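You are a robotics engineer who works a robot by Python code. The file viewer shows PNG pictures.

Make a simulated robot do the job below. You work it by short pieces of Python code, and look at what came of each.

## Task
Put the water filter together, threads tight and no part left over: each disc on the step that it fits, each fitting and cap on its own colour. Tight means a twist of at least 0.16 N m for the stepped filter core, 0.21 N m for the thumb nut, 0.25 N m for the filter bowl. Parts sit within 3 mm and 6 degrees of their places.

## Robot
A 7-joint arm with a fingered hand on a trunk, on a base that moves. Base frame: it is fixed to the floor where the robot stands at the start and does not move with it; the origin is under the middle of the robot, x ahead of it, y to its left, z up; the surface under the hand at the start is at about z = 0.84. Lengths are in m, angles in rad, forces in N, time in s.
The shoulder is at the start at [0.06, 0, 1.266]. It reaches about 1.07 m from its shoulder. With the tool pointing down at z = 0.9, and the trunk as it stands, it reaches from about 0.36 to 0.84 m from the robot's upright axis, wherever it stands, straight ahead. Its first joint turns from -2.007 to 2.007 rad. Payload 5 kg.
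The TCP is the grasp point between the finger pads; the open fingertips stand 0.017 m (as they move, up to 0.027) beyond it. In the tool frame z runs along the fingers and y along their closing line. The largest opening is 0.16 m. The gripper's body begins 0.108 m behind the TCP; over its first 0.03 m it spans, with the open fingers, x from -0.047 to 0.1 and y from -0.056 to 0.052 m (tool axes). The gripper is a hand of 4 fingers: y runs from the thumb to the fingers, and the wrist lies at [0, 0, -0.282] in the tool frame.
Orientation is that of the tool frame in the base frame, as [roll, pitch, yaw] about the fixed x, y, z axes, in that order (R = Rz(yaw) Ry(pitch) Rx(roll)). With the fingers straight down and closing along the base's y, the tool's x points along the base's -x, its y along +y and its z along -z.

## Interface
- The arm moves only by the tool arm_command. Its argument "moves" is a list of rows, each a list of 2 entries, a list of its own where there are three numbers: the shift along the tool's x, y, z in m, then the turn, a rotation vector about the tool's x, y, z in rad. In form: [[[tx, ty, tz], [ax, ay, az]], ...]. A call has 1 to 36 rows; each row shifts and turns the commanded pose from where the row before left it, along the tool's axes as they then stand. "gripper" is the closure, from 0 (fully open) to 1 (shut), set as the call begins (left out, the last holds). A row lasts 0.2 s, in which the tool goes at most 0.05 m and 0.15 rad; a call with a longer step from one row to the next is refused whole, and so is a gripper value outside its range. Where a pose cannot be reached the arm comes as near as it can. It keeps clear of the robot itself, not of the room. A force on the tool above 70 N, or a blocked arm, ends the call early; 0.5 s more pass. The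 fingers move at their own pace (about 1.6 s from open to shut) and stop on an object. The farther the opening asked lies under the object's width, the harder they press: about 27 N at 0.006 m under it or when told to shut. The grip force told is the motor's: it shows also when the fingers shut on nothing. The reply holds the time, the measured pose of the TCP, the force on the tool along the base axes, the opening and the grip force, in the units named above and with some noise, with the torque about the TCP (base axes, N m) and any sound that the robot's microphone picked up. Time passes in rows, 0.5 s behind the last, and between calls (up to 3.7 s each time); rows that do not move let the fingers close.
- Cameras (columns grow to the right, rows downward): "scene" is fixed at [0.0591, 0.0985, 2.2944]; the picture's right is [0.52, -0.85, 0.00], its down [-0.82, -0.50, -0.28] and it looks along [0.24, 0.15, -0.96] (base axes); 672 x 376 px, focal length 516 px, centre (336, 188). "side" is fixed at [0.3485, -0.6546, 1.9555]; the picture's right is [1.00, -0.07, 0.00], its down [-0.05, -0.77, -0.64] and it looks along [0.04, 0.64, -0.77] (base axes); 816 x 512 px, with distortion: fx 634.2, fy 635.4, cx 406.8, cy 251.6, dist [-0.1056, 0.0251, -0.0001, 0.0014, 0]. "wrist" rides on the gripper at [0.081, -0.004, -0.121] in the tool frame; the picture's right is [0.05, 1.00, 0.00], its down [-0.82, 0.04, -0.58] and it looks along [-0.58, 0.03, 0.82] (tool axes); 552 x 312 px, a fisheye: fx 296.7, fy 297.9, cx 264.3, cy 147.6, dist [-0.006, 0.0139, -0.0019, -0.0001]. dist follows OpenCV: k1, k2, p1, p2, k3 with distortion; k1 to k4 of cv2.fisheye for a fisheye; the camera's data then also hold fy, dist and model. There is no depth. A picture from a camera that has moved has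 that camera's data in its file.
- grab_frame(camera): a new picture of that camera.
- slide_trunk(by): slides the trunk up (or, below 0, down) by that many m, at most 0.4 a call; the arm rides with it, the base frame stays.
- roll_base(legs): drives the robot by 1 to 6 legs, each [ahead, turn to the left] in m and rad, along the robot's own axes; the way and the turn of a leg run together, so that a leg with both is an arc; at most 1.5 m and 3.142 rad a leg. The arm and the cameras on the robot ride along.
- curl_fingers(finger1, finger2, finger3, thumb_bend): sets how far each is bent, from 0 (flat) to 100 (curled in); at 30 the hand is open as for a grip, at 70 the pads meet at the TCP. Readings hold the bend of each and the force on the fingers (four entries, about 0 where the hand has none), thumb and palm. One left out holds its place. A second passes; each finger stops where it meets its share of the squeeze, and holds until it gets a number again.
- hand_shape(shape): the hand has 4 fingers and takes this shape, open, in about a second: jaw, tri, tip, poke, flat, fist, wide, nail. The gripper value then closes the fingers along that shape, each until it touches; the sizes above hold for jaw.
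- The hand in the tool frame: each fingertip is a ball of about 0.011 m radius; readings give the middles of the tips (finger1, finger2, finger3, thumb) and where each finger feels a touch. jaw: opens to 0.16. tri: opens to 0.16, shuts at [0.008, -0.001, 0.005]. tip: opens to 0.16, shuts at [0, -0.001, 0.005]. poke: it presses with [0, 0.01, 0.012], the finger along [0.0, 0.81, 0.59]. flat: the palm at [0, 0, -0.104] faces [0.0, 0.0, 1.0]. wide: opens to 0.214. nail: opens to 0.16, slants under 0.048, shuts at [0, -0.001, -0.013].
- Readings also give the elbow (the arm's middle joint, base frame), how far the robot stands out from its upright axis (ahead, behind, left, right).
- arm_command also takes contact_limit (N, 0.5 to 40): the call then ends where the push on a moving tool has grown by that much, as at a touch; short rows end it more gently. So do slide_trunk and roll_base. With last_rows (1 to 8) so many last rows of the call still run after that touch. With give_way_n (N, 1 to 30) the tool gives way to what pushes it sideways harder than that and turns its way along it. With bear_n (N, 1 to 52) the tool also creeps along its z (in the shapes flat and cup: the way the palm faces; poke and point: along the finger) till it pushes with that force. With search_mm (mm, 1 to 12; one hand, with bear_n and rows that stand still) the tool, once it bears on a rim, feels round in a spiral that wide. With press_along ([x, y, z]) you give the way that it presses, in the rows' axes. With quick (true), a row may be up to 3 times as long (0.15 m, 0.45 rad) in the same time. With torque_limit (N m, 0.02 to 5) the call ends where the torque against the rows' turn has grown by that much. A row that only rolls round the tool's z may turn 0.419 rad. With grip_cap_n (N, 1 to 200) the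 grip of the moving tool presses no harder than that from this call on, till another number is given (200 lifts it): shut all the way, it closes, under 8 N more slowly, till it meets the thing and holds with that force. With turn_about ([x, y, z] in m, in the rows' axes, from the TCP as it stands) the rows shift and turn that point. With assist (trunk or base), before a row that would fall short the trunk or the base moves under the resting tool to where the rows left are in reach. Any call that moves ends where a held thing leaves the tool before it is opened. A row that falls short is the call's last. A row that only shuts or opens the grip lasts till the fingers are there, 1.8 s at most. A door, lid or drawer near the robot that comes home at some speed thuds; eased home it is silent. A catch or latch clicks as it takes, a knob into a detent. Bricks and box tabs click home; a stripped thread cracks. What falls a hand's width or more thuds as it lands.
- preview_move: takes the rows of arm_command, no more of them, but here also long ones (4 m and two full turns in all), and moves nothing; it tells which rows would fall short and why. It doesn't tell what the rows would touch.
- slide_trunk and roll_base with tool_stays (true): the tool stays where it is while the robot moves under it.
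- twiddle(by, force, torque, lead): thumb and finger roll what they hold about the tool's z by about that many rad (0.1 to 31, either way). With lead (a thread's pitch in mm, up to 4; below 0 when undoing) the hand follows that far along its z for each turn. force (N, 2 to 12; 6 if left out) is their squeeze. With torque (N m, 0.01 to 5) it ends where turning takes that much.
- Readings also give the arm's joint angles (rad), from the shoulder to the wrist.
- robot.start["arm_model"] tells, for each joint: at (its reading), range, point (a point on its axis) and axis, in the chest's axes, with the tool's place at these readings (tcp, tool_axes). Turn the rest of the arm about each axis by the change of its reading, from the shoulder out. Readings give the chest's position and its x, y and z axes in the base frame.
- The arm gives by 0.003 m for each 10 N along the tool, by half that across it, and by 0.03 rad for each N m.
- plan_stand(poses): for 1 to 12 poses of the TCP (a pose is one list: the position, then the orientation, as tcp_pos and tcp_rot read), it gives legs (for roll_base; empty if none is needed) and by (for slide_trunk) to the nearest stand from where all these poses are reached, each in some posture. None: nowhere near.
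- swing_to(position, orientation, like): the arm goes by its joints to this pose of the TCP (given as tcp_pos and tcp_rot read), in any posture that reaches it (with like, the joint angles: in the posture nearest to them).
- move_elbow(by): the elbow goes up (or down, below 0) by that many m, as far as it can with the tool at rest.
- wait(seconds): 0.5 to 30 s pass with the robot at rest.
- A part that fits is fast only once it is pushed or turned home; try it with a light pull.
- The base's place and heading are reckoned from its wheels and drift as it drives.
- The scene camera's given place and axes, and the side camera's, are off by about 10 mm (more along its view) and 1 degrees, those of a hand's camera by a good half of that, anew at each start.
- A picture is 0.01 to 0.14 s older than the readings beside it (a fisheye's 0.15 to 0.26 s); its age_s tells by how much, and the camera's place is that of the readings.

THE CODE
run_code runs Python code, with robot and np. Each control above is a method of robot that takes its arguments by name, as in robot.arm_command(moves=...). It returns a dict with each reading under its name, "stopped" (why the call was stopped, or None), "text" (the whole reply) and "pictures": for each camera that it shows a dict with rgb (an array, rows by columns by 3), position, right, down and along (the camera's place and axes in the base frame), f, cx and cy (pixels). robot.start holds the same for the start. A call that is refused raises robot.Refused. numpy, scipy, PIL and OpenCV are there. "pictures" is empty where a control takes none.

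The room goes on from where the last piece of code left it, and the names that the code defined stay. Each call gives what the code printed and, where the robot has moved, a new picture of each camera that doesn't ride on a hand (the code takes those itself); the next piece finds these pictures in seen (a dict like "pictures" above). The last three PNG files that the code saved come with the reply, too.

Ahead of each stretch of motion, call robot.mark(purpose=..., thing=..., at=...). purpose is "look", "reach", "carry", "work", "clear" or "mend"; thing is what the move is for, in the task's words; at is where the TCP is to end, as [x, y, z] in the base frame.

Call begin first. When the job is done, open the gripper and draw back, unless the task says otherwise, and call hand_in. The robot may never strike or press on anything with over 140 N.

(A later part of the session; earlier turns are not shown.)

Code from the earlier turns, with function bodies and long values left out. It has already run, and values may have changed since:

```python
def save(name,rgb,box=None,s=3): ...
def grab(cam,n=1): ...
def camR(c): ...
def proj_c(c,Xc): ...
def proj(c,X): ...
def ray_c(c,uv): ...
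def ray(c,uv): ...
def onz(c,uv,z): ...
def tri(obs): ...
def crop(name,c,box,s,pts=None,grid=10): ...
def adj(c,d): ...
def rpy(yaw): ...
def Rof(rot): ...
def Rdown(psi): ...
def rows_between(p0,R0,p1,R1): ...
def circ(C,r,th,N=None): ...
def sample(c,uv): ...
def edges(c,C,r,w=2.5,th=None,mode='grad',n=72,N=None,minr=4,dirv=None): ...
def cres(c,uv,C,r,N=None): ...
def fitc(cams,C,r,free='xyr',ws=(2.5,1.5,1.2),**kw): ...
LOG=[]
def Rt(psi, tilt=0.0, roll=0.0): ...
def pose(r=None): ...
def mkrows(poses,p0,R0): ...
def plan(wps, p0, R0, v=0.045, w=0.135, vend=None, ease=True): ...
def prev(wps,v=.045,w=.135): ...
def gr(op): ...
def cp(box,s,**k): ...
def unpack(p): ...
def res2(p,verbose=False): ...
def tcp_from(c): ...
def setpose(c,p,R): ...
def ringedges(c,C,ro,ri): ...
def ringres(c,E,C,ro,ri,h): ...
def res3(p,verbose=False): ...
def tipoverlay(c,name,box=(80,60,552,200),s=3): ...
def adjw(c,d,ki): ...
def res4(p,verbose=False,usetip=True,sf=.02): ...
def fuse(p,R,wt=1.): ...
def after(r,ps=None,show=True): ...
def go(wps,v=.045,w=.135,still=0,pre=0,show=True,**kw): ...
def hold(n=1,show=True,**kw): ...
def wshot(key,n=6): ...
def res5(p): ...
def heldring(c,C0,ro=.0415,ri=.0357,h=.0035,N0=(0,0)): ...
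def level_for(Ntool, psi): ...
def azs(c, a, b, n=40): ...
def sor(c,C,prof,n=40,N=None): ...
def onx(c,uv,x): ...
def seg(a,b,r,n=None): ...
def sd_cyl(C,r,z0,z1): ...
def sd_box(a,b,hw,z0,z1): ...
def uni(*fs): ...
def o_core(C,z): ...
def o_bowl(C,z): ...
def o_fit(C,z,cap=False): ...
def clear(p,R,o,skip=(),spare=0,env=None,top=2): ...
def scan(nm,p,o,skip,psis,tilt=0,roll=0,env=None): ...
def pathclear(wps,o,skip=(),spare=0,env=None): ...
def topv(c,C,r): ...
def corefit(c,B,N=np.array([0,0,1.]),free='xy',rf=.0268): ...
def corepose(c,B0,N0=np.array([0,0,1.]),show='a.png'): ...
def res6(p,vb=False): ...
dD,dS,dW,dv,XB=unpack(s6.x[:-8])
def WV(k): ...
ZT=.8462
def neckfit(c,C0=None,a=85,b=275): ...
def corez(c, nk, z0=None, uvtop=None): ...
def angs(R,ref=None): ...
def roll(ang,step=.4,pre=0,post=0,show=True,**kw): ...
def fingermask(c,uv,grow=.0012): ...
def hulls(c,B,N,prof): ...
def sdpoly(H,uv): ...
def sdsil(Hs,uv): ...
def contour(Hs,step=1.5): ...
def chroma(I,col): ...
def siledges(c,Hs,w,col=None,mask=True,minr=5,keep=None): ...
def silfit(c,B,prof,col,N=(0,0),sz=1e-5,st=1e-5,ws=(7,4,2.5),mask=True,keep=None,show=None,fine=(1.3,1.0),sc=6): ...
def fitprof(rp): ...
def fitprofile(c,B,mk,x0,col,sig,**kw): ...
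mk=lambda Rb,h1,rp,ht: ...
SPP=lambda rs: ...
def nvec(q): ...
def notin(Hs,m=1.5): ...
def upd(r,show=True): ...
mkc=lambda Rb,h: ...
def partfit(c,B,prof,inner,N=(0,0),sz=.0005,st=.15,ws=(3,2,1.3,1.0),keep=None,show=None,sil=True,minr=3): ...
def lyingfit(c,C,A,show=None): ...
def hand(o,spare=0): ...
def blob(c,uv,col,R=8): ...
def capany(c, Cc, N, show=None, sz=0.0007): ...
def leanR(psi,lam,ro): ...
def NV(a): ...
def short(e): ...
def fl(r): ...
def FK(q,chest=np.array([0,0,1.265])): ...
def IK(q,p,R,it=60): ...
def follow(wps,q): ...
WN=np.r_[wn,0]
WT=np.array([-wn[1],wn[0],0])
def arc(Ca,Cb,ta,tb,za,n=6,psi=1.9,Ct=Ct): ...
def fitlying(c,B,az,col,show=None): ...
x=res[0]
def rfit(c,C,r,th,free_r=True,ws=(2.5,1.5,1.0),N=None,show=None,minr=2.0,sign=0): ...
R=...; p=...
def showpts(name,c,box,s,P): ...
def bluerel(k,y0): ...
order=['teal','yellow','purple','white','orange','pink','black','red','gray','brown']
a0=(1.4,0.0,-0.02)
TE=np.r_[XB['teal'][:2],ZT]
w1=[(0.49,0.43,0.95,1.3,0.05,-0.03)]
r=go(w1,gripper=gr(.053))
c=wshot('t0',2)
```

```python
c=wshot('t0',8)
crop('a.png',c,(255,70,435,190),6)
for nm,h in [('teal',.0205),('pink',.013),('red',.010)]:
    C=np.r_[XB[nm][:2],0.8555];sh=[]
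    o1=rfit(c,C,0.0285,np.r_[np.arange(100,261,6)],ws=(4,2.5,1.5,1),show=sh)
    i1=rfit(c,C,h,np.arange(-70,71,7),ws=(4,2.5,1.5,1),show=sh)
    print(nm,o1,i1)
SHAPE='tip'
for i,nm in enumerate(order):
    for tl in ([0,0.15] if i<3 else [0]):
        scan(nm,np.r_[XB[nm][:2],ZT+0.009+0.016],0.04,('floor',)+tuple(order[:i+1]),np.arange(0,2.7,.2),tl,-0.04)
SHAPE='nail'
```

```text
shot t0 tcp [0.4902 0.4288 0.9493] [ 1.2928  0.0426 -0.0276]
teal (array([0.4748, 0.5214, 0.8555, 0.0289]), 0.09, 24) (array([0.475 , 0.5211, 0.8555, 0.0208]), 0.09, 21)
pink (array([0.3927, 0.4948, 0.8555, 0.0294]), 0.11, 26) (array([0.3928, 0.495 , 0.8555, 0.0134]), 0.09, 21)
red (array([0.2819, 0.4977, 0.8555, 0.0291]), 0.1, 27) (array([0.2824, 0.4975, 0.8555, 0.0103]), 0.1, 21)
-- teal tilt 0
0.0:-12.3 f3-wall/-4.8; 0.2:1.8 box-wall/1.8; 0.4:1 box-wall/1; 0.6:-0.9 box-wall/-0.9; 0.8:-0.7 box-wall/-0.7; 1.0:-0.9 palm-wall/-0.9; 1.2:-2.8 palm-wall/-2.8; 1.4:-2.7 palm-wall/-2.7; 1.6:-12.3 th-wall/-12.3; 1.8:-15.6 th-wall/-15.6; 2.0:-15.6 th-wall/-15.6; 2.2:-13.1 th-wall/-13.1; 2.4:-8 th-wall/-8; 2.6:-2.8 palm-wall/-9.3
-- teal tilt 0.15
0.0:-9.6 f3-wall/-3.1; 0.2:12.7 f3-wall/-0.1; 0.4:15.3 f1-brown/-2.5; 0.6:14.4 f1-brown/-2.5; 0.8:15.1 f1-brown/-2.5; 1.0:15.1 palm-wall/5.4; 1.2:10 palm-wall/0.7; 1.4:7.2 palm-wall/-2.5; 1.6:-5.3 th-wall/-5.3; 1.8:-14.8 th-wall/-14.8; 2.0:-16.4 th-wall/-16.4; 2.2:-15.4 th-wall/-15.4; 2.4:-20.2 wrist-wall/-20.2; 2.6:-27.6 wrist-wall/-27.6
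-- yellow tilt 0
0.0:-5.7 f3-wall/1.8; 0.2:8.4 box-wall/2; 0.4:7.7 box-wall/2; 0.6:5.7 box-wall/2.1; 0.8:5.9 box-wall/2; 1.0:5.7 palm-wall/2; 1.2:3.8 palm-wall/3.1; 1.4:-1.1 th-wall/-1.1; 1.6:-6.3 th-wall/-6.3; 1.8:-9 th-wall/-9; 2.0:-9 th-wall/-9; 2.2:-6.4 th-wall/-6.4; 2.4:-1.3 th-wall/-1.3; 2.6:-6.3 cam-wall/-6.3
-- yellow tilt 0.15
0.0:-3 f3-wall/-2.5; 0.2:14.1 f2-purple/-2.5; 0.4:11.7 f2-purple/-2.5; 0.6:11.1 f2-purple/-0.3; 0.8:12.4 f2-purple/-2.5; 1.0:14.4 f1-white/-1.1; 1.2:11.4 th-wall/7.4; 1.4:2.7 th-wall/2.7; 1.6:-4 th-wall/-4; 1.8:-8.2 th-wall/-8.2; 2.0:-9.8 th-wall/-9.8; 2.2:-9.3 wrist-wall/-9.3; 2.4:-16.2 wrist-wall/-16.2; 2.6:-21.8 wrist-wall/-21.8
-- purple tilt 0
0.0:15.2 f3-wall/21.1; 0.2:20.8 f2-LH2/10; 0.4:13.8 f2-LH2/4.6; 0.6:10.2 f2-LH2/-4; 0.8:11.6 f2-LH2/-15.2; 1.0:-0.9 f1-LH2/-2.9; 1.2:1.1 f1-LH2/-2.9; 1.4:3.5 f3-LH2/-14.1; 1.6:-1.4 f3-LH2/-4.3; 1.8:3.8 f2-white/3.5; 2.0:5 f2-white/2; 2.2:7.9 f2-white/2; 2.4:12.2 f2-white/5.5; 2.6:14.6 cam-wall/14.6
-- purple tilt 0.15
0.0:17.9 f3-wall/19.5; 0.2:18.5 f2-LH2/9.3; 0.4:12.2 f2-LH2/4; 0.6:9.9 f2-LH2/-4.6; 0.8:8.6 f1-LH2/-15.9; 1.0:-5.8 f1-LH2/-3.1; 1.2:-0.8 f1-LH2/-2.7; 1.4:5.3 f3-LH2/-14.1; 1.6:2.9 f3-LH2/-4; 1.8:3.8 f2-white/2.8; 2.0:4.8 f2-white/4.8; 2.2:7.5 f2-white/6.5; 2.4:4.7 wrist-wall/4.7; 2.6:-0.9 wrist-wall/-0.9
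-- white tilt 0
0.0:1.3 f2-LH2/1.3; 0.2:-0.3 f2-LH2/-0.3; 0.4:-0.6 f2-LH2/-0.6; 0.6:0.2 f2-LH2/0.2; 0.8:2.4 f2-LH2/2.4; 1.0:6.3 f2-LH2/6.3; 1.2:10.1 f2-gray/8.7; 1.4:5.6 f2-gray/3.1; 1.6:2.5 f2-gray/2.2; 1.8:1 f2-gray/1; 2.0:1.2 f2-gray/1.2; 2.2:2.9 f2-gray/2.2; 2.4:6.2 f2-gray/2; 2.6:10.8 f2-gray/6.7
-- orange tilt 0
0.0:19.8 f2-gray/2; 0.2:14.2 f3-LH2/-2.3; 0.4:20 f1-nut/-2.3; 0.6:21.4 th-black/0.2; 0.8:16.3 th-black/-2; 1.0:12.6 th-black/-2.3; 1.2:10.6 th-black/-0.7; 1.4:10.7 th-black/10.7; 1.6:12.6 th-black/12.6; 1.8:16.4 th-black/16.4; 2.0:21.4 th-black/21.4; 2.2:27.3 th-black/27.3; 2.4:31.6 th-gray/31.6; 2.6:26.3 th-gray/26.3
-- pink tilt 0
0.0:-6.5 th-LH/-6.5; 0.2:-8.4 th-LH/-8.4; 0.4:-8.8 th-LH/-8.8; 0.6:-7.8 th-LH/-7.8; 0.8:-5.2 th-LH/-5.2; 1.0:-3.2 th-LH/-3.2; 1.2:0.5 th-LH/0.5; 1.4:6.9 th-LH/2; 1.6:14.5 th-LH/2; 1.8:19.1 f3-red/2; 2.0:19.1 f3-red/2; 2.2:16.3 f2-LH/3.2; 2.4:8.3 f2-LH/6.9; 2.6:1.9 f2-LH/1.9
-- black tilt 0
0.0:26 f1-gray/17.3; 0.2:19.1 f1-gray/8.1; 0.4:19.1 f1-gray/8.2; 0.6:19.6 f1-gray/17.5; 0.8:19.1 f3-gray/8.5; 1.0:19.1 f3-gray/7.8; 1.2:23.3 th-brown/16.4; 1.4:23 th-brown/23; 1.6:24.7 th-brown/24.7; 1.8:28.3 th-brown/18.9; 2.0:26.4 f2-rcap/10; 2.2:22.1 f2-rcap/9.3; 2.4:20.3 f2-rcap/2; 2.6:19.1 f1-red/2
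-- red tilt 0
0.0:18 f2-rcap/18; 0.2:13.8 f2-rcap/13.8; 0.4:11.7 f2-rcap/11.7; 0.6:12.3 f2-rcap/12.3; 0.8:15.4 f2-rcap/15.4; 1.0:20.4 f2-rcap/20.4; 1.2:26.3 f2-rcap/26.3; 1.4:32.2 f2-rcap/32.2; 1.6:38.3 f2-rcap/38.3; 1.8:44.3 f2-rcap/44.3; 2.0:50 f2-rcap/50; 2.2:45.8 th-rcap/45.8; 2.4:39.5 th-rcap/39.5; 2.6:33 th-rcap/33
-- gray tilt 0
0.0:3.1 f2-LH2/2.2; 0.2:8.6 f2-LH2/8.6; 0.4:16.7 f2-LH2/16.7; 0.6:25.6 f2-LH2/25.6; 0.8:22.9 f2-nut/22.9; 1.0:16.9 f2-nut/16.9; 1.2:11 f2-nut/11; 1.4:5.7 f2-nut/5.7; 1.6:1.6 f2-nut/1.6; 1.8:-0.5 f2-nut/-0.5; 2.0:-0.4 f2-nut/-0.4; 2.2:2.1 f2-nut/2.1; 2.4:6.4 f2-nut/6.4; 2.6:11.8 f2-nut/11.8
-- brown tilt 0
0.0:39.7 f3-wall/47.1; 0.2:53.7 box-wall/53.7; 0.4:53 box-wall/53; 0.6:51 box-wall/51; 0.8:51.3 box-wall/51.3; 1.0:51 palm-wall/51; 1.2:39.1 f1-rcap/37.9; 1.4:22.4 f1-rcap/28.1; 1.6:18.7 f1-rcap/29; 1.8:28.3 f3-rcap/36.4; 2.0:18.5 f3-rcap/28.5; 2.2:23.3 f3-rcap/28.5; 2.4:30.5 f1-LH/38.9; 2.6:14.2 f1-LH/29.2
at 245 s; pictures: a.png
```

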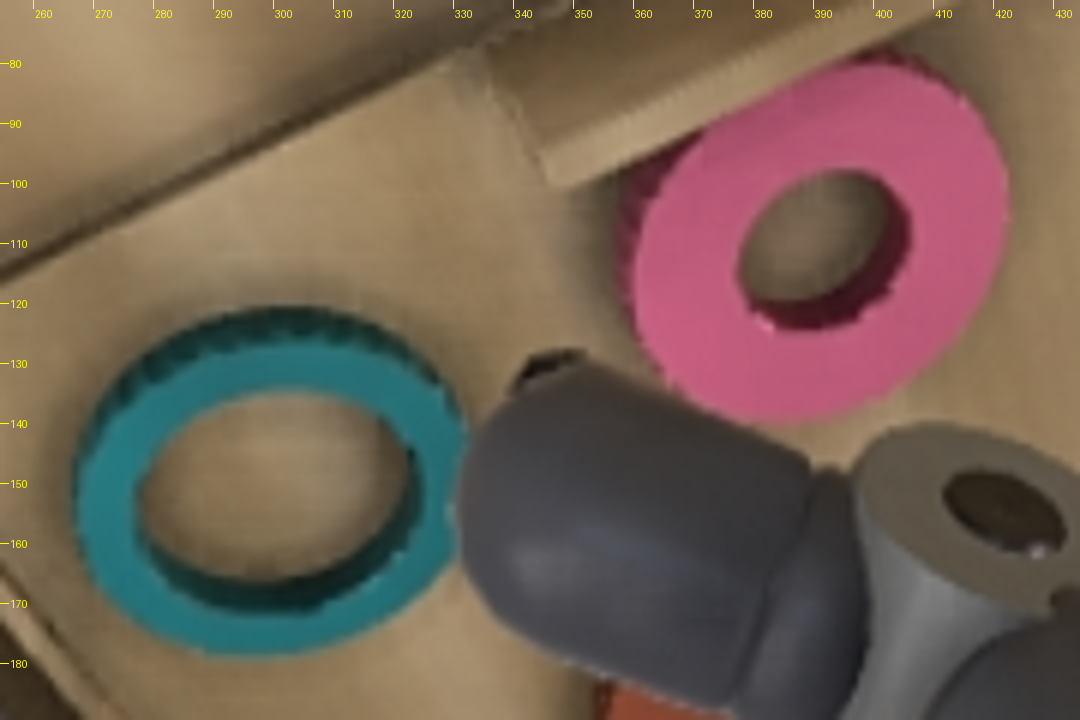

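```python
def nailpts(c,fy,fz,ty,tz):
    p,R=c['tcp'];xs=np.linspace(-.008,.008,9)
    return np.vstack([proj(c,p+np.c_[xs,0*xs+y,0*xs+z]@R.T) for y,z in((fy,fz),(ty,tz))])
c=WV('t0');showpts('a.png',c,(150,100,380,180),5,nailpts(c,.0304,.0041,-.0333,.0049))
c=WV('i11');showpts('b.png',c,(180,100,350,180),6,nailpts(c,.0237-.0089,-.0017,-.0266+.0085,-.0015))
print([ (e['clock'],e['fingertips']) for e in LOG if abs(e['clock']-227.7)<.05])
```

```text
[(227.7, [[0.0297, 0.1239, -0.0151], [-0.0004, 0.025, -0.0114], [-0.0301, 0.1234, -0.0139], [-0.0001, -0.0277, -0.0135]])]
at 245 s; pictures: a.png, b.png
```

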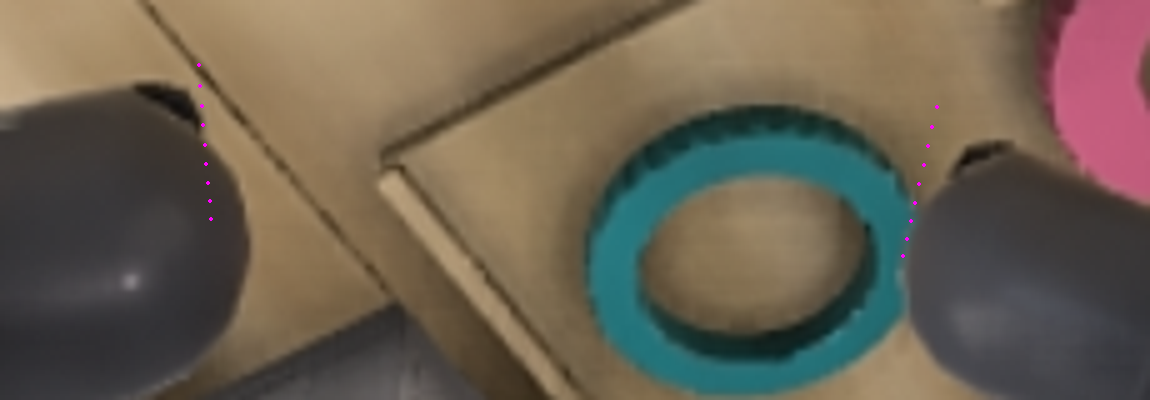

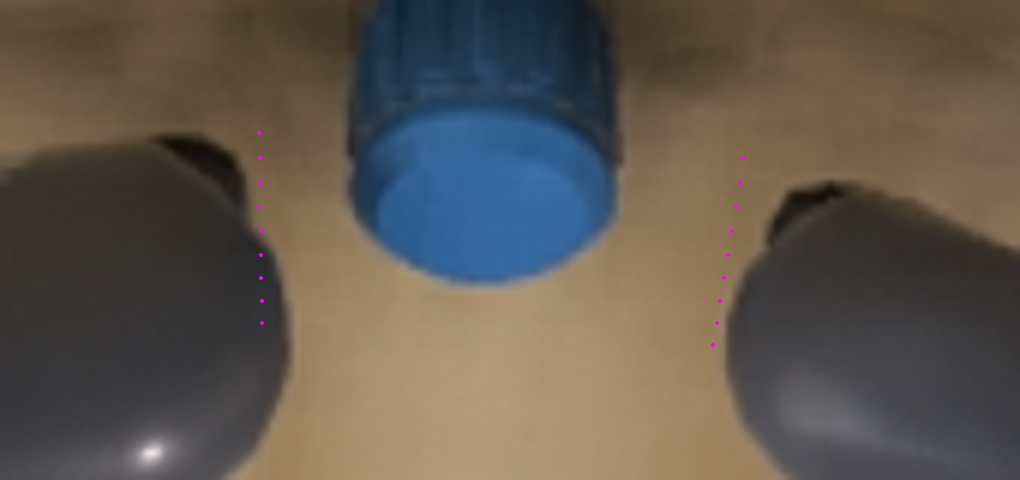

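```python
c=WV('t0')
crop('a.png',c,(200,120,420,312),5)
for uv in [(231.5,162),(300,222),(352,275)]: X=onz(c,uv,0.840);print(X,X@WN,X@WT)
TE=np.array([0.4749,0.5212,0.8545])
for ps in (0.9,1.0,1.1,1.2,1.3):
    for tl in (0.12,0.18):
        print(ps,tl,clear(np.r_[XB['teal'][:2],0.853],Rt(ps,tl,-0.02),0.053,('floor','teal'),0,None,3),clear(np.r_[XB['teal'][:2],0.851],Rt(ps,tl,-0.02),0.05,('floor','teal'),1,None,2))
```

```text
[0.5394 0.5279 0.84  ] 0.6820841803746315 0.32309299245788453
[0.4884 0.6361 0.84  ] 0.6691746904689595 0.4420477185899251
[0.4227 0.8075 0.84  ] 0.6628974287205535 0.6255215677313978
0.9 0.12 [(3.0, 'f3', 'brown'), (3.2, 'f1', 'brown'), (5.9, 'f2', 'brown')] [(-12.9, 'f3', 'brown'), (-6.9, 'f1', 'brown')]
0.9 0.18 [(3.0, 'f1', 'brown'), (4.3, 'f3', 'brown'), (5.9, 'f2', 'brown')] [(-13.0, 'f3', 'brown'), (-6.7, 'f1', 'brown')]
1.0 0.12 [(1.9, 'f3', 'brown'), (6.9, 'f2', 'brown'), (11.5, 'f1', 'brown')] [(-16.5, 'f3', 'brown'), (2.8, 'f1', 'brown')]
1.0 0.18 [(3.6, 'f3', 'brown'), (7.0, 'f2', 'brown'), (11.6, 'f1', 'brown')] [(-14.7, 'f3', 'brown'), (2.6, 'f1', 'brown')]
1.1 0.12 [(1.9, 'f3', 'brown'), (8.8, 'f2', 'brown'), (11.1, 'palm', 'wall')] [(-16.5, 'f3', 'brown'), (3.1, 'f1', 'pink')]
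1.1 0.18 [(3.6, 'f3', 'brown'), (9.2, 'f2', 'brown'), (16.9, 'palm', 'wall')] [(-14.7, 'f3', 'brown'), (2.7, 'f1', 'pink')]
1.2 0.12 [(1.9, 'f3', 'brown'), (9.5, 'palm', 'wall'), (11.8, 'f2', 'brown')] [(-16.5, 'f3', 'brown'), (-4.9, 'f1', 'pink')]
1.2 0.18 [(3.6, 'f3', 'brown'), (12.4, 'f2', 'brown'), (13.1, 'f2', 'pink')] [(-14.7, 'f3', 'brown'), (-5.6, 'f1', 'pink')]
1.3 0.12 [(3.4, 'f3', 'brown'), (8.4, 'palm', 'wall'), (9.8, 'f2', 'pink')] [(-16.5, 'f3', 'brown'), (-12.2, 'f1', 'pink')]
1.3 0.18 [(5.0, 'f3', 'brown'), (8.9, 'f2', 'pink'), (11.8, 'th', 'wall')] [(-14.7, 'f3', 'brown'), (-12.3, 'f1', 'pink')]
at 245 s; pictures: a.png
```

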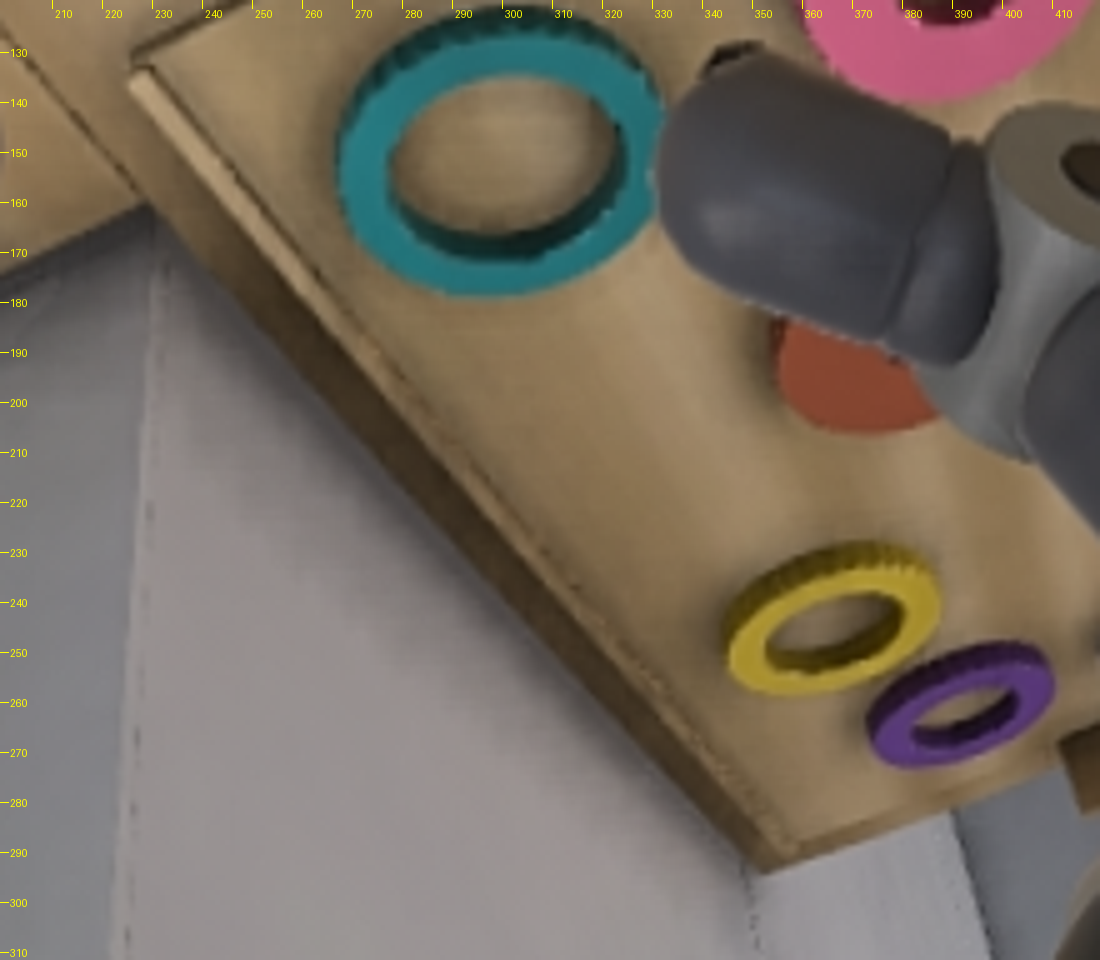

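```python
DT=0.8545
a=(1.1,0.18,-0.02);Rg=Rt(*a)
NC=np.array([0,-0.0006,0.003])   # middle between the nails, tool frame
P=np.r_[TE[:2],DT-0.004]-Rg@NC
wps=[(0.478,0.49,0.915,1.15,0.17,-0.02),(P[0],P[1],0.877)+a]
print(P,pathclear(wps,0.053,('floor','teal')))
r=go(wps,still=1);print(r['joint angles'],r['fingertips'])
c=wshot('t1',4);sh=[]
def discfit(c,C,h,show=None,N=None,ws=(4,2.5,1.5,1)):
    i1=rfit(c,C,h,np.r_[np.arange(-66,67,6),np.arange(120,241,8)],ws=ws,show=show,N=N,free_r=True)
    o1=rfit(c,np.r_[i1[0][:2],C[2]],0.0288,np.r_[np.arange(125,236,5)],ws=ws[1:],show=show,N=N,free_r=False)
    return i1,o1
print(discfit(c,TE,0.0208,sh));showpts('a.png',c,(160,30,380,200),5,np.vstack(sh))
```

```text
[0.4742 0.521  0.8535] ((14.1, 'palm', 'wall'), array([0.474, 0.521, 0.877]))
t 246.0 stop: None | pos [0.474  0.5222 0.8778] psi/tilt [ 1.108  0.182 -0.024] F [-0.6, 0.8, 0.0] M [-0.03, 0.02, -0.04] open 0.0526 grip 0.1
[-0.421, 1.145, 0.684, 1.489, 2.396, -0.763, 2.133] [[0.03, 0.1246, -0.0149], [-0.0002, 0.0373, -0.0078], [-0.0303, 0.1213, -0.012], [-0.0004, -0.0389, -0.0094]]
shot t1 tcp [0.4739 0.522  0.877 ] [ 1.1066  0.182  -0.0236]
((array([0.4762, 0.5197, 0.8545, 0.0208]), 0.18, 33), (array([0.4765, 0.5207, 0.8545, 0.0288]), 0.09, 23))
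at 246 s; pictures: scene, side, a.png
```

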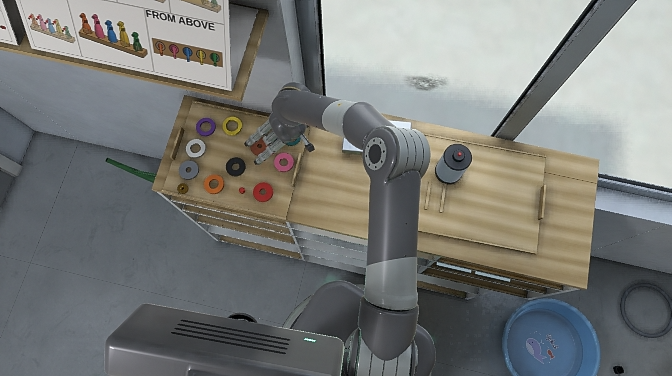

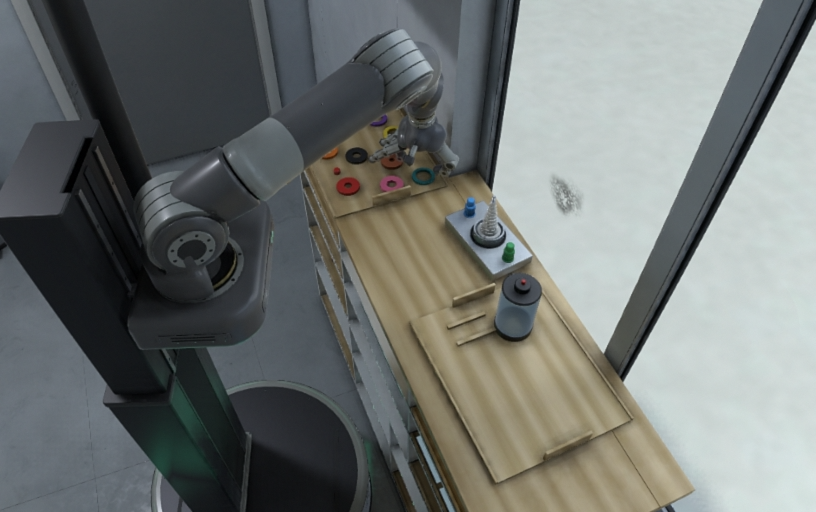

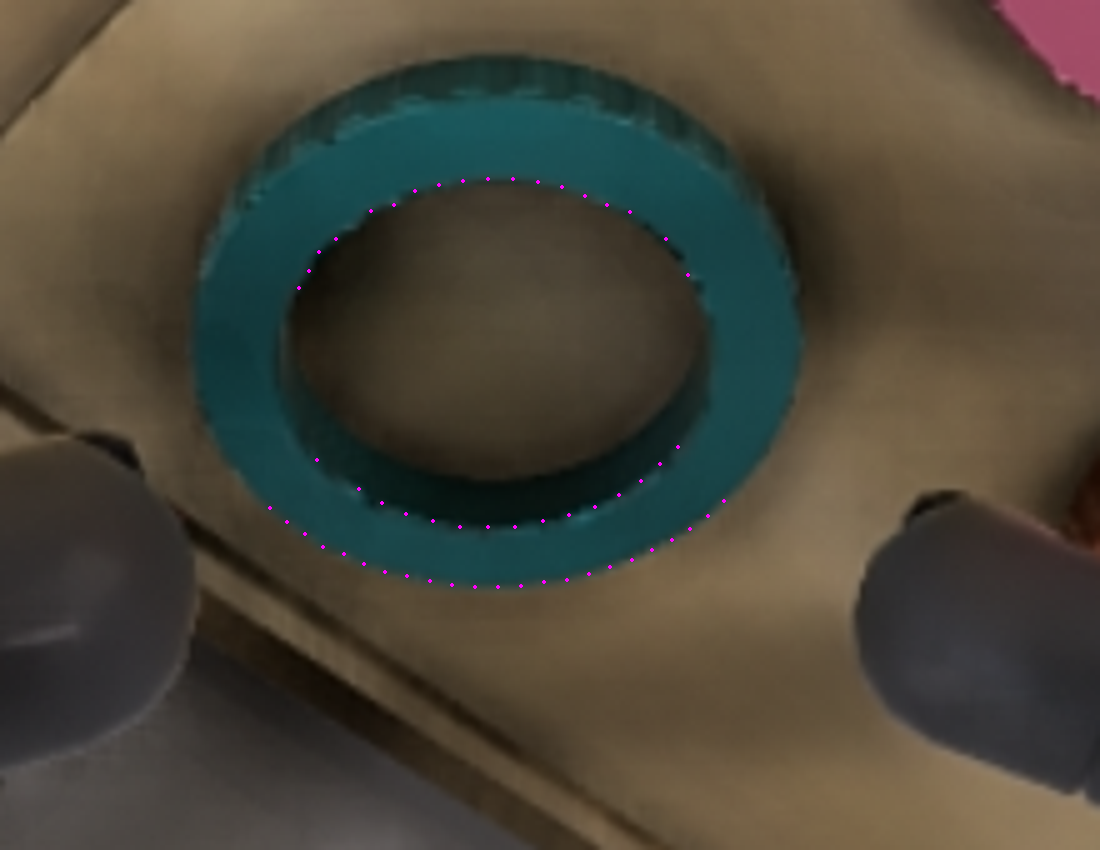

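```python
TE=np.array([0.4762,0.5200,DT])
P=np.r_[TE[:2],DT-0.004]-Rg@NC
r=go([(P[0],P[1],0.862)+a],v=0.008,show=True)
c=wshot('t2',2);sh=[];x=discfit(c,TE,0.0208,sh);p,R=c['tcp'];print(x,R.T@(np.r_[x[0][:2],p[2]-.003]-p)-NC)
showpts('a.png',c,(160,40,380,210),5,np.vstack(sh+[nailpts(c,.032,.0041,-.0333,.0049)]))
```

```text
t 246.9 stop: None | pos [0.4745 0.5199 0.8618] psi/tilt [ 1.098  0.183 -0.026] F [0.4, 0.0, -0.8] M [-0.02, -0.01, 0.0] open 0.0526 grip 0.0
shot t2 tcp [0.4744 0.5196 0.8623] [ 1.0976  0.1829 -0.0247]
Traceback (most recent call last):
  File "code142", line 4, in <module>
    c=wshot('t2',2);sh=[];x=discfit(c,TE,0.0208,sh);p,R=c['tcp'];print(x,R.T@(np.r_[x[0][:2],p[2]-.003]-p)-NC)
                                                                              ~~~~~^^^^^^^^^^^^^^^^^^^^
ValueError: setting an array element with a sequence. The requested array has an inhomogeneous shape after 1 dimensions. The detected shape was (2,) + inhomogeneous part.
at 247 s; pictures: scene, side
```

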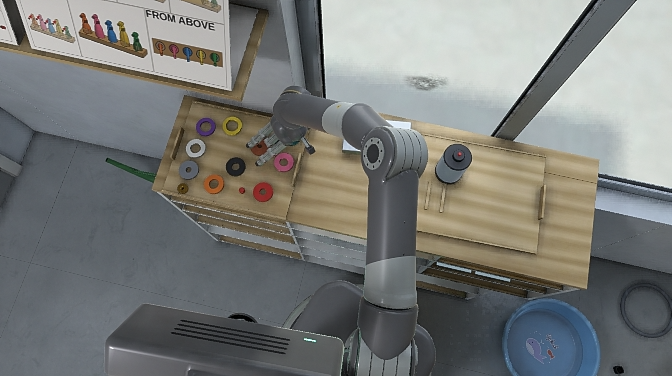

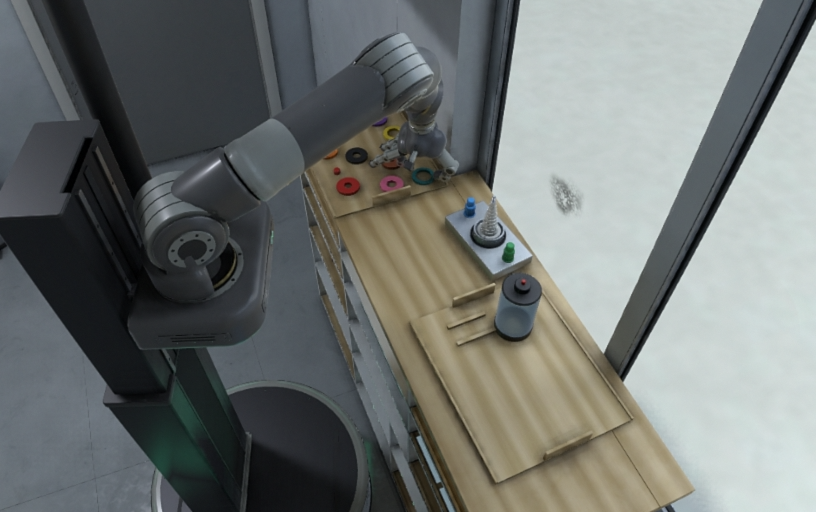

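```python
off=R.T@(np.r_[x[0][0][:2],p[2]-.003]-p)-NC;print(x,off)
showpts('a.png',c,(160,40,380,210),5,np.vstack(sh+[nailpts(c,.032,.0041,-.0333,.0049)]))
```

```text
((array([0.4741, 0.5198, 0.8545, 0.0207]), 0.17, 33), (array([0.4746, 0.5206, 0.8545, 0.0288]), 0.19, 23)) [ 0.0005  0.0009 -0.    ]
at 247 s; pictures: a.png
```

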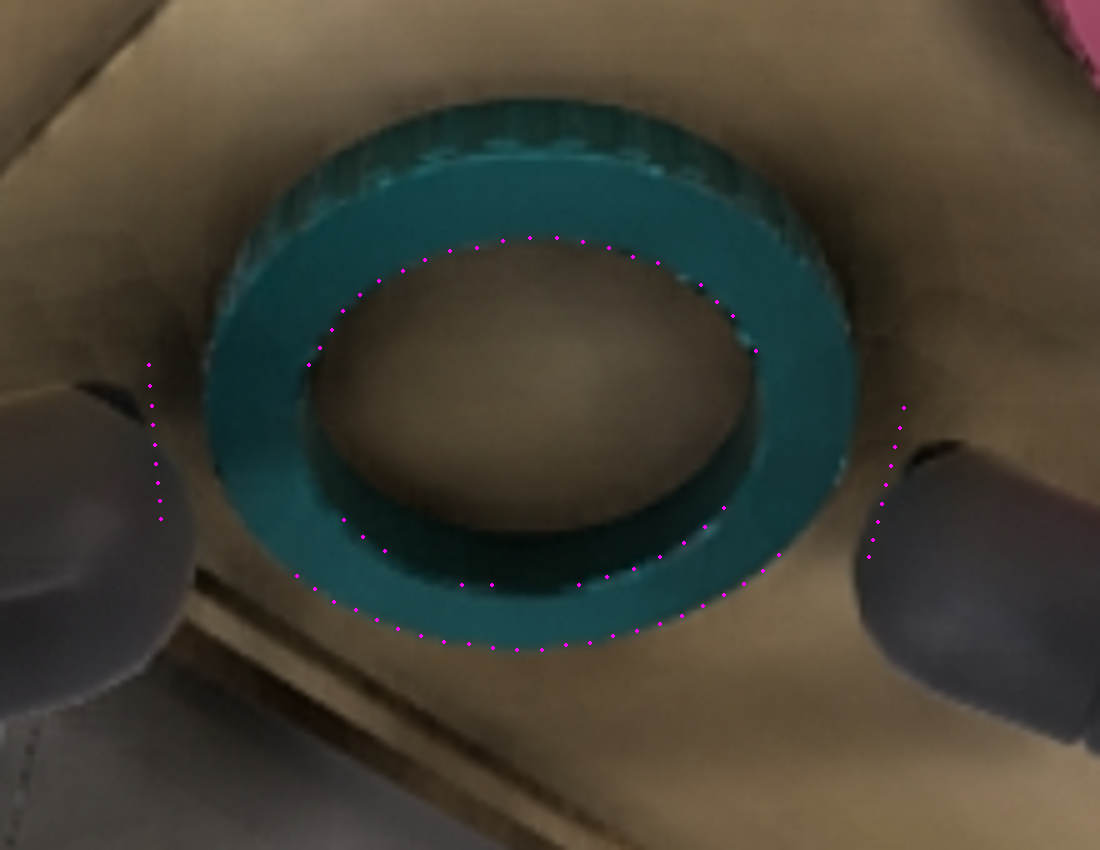

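```python
Q=p+R@np.array([0.0003,0.0007,0])
r=go([(Q[0],Q[1],0.847)+a],v=0.003,contact_limit=2.5);fl(r);print(r['fingertips'])
c=wshot('t3',2);crop('a.png',c,(160,40,380,210),5)
```

```text
t 248.7 stop: stopped in row 6: the force on the tool changed by as much as was asked; the commanded pose now lies on the row's line, as far along as the tool got | pos [0.4742 0.5179 0.852 ] psi/tilt [ 1.099  0.178 -0.018] F [0.0, -0.6, 1.1] M [-0.02, -0.02, -0.03] open 0.0526 grip 0.0
['bend: [2.0, 59.0, 3.0, 44.0]', 'finger forces: [0.1, 0.1, 0.1, 0.1, 0.9, 0.0]', 'touch: [-, -, -, [0.0066, -0.0328, 0.0033]]']
[[0.03, 0.1246, -0.0149], [-0.0002, 0.0373, -0.0078], [-0.0303, 0.1213, -0.012], [-0.0004, -0.0389, -0.0094]]
shot t3 tcp [0.474  0.5187 0.852 ] [ 1.098   0.1774 -0.0155]
at 249 s; pictures: scene, side, a.png
```

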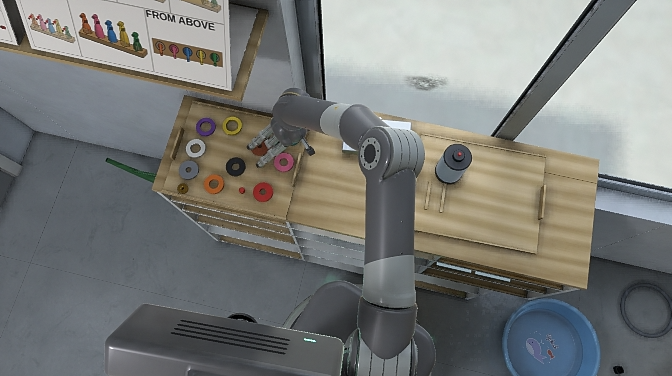

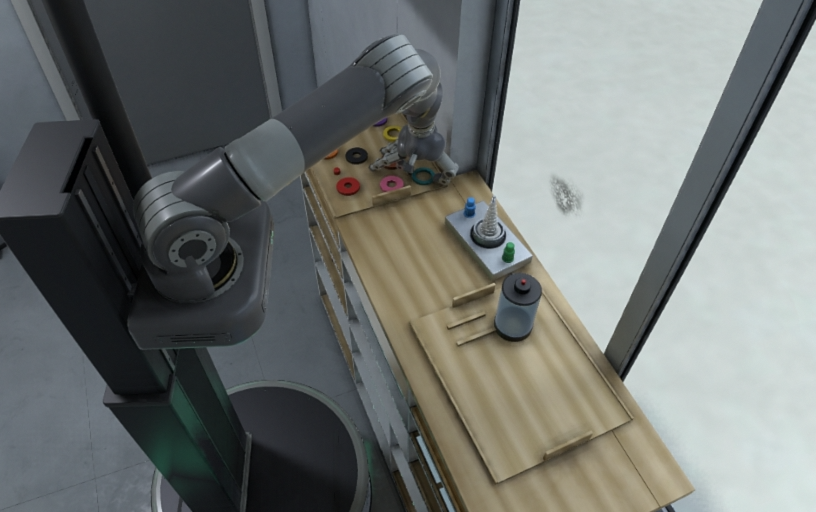

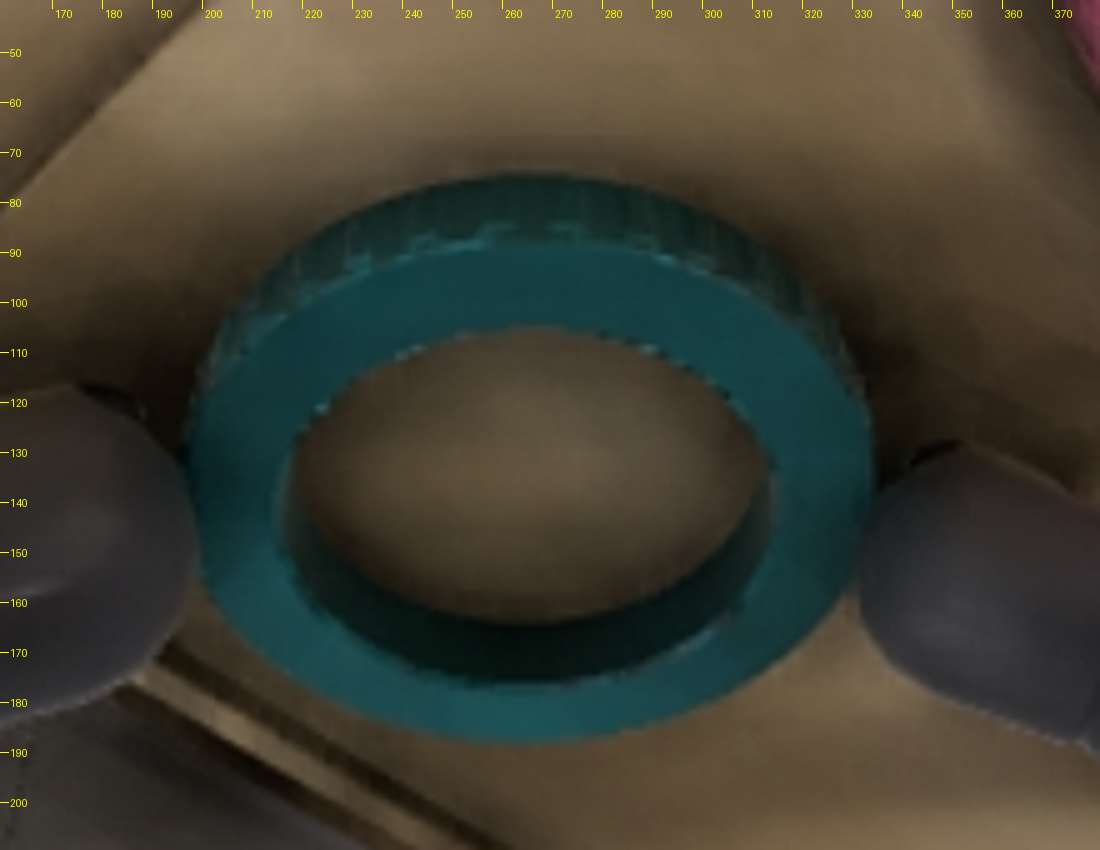

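```python
dn=list(R.T@np.array([0,0,-0.001]))
r=after(robot.arm_command(moves=[[dn,[0,0,0]]]*3+[[[0,0,0],[0,0,0]]]*2,gripper=1,grip_cap_n=4));fl(r);print(r['fingertips'])
c=wshot('t4',2);crop('a.png',c,(160,40,380,210),5)
```

```text
t 250.1 stop: None | pos [0.4719 0.5198 0.8508] psi/tilt [ 1.097  0.177 -0.03 ] F [-1.3, 1.1, 4.9] M [0.19, 0.45, 0.03] open 0.0467 grip 4.2
['mean force: [-0.67, -0.05, 4.62]', 'bend: [11.0, 63.0, 13.0, 45.0]', 'finger forces: [2.4, 3.7, 2.0, 0.1, 3.7, 0.1]', 'touch: [[0.0323, 0.1129, 0.003], [-0.0025, 0.027, -0.0021], [-0.0288, 0.1108, 0.0051], [0.0064, -0.0293, -0.0019]]']
[[0.0302, 0.1143, -0.0066], [0.0002, 0.0334, -0.0114], [-0.0302, 0.1111, -0.0037], [-0.0001, -0.0372, -0.0125]]
shot t4 tcp [0.4724 0.5203 0.8515] [ 1.0959  0.1781 -0.0302]
at 250 s; pictures: scene, side, a.png
```

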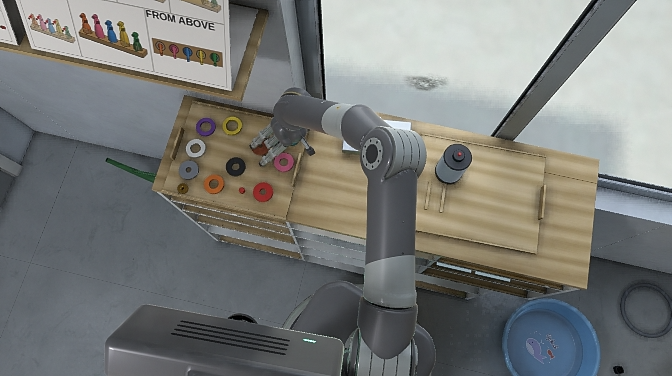

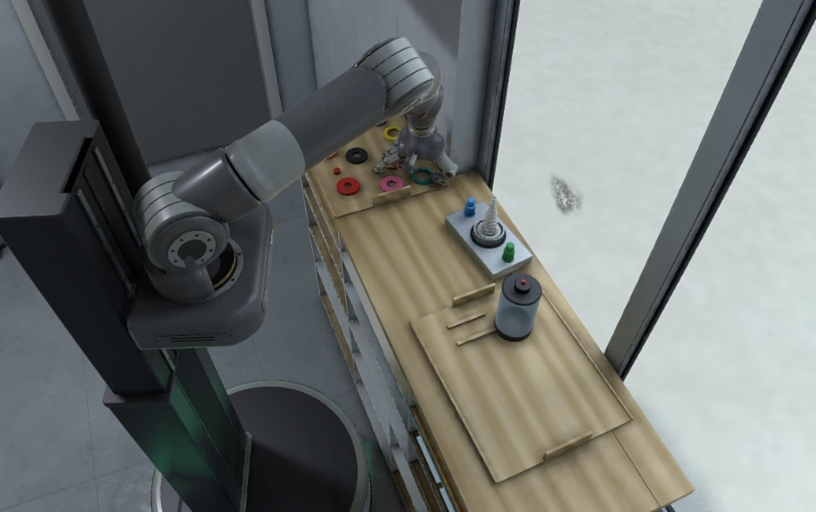

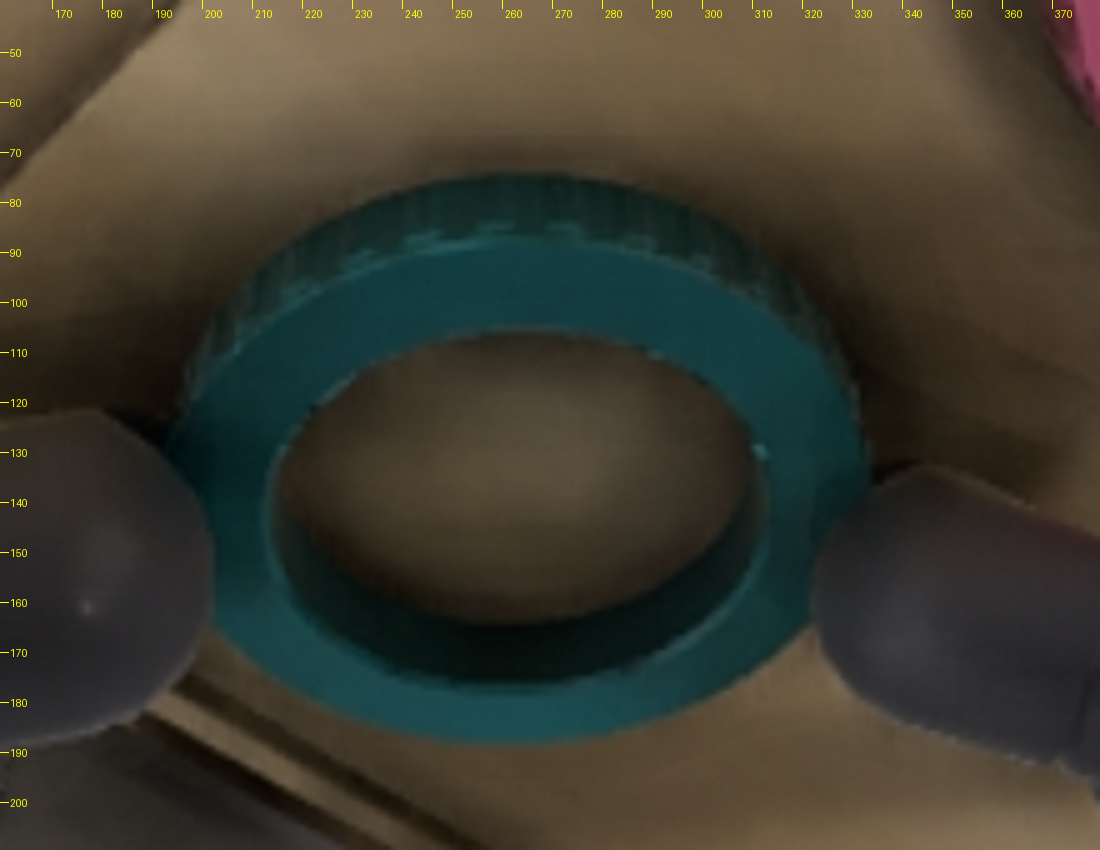

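```python
robot.mark(purpose='carry',thing='teal disc',at=[0.605,0.2986,0.897])
up=list(R.T@np.array([0,0,0.006]))
r=after(robot.arm_command(moves=[[up,[0,0,0]]]*3+[[[0,0,0],[0,0,0]]]));fl(r);print(r['fingertips'])
c=wshot('t5',3);crop('a.png',c,(160,40,380,210),5)
```

```text
t 251.4 stop: None | pos [0.4732 0.5194 0.8677] psi/tilt [ 1.099  0.177 -0.017] F [0.6, -0.8, 0.3] M [0.03, -0.02, 0.01] open 0.0471 grip 3.8
['bend: [18.0, 63.0, 19.0, 45.0]', 'finger forces: [0.0, 3.6, 0.1, 0.1, 3.5, 0.0]', 'touch: [-, [-0.0034, 0.0278, -0.002], -, [0.0066, -0.0288, -0.0024]]']
[[0.0302, 0.106, -0.0013], [0.0002, 0.0334, -0.0114], [-0.0302, 0.1046, -0.0018], [-0.0001, -0.0372, -0.0125]]
shot t5 tcp [0.4737 0.5197 0.8671] [ 1.0989  0.1783 -0.0157]
at 251 s; pictures: scene, side, a.png
```

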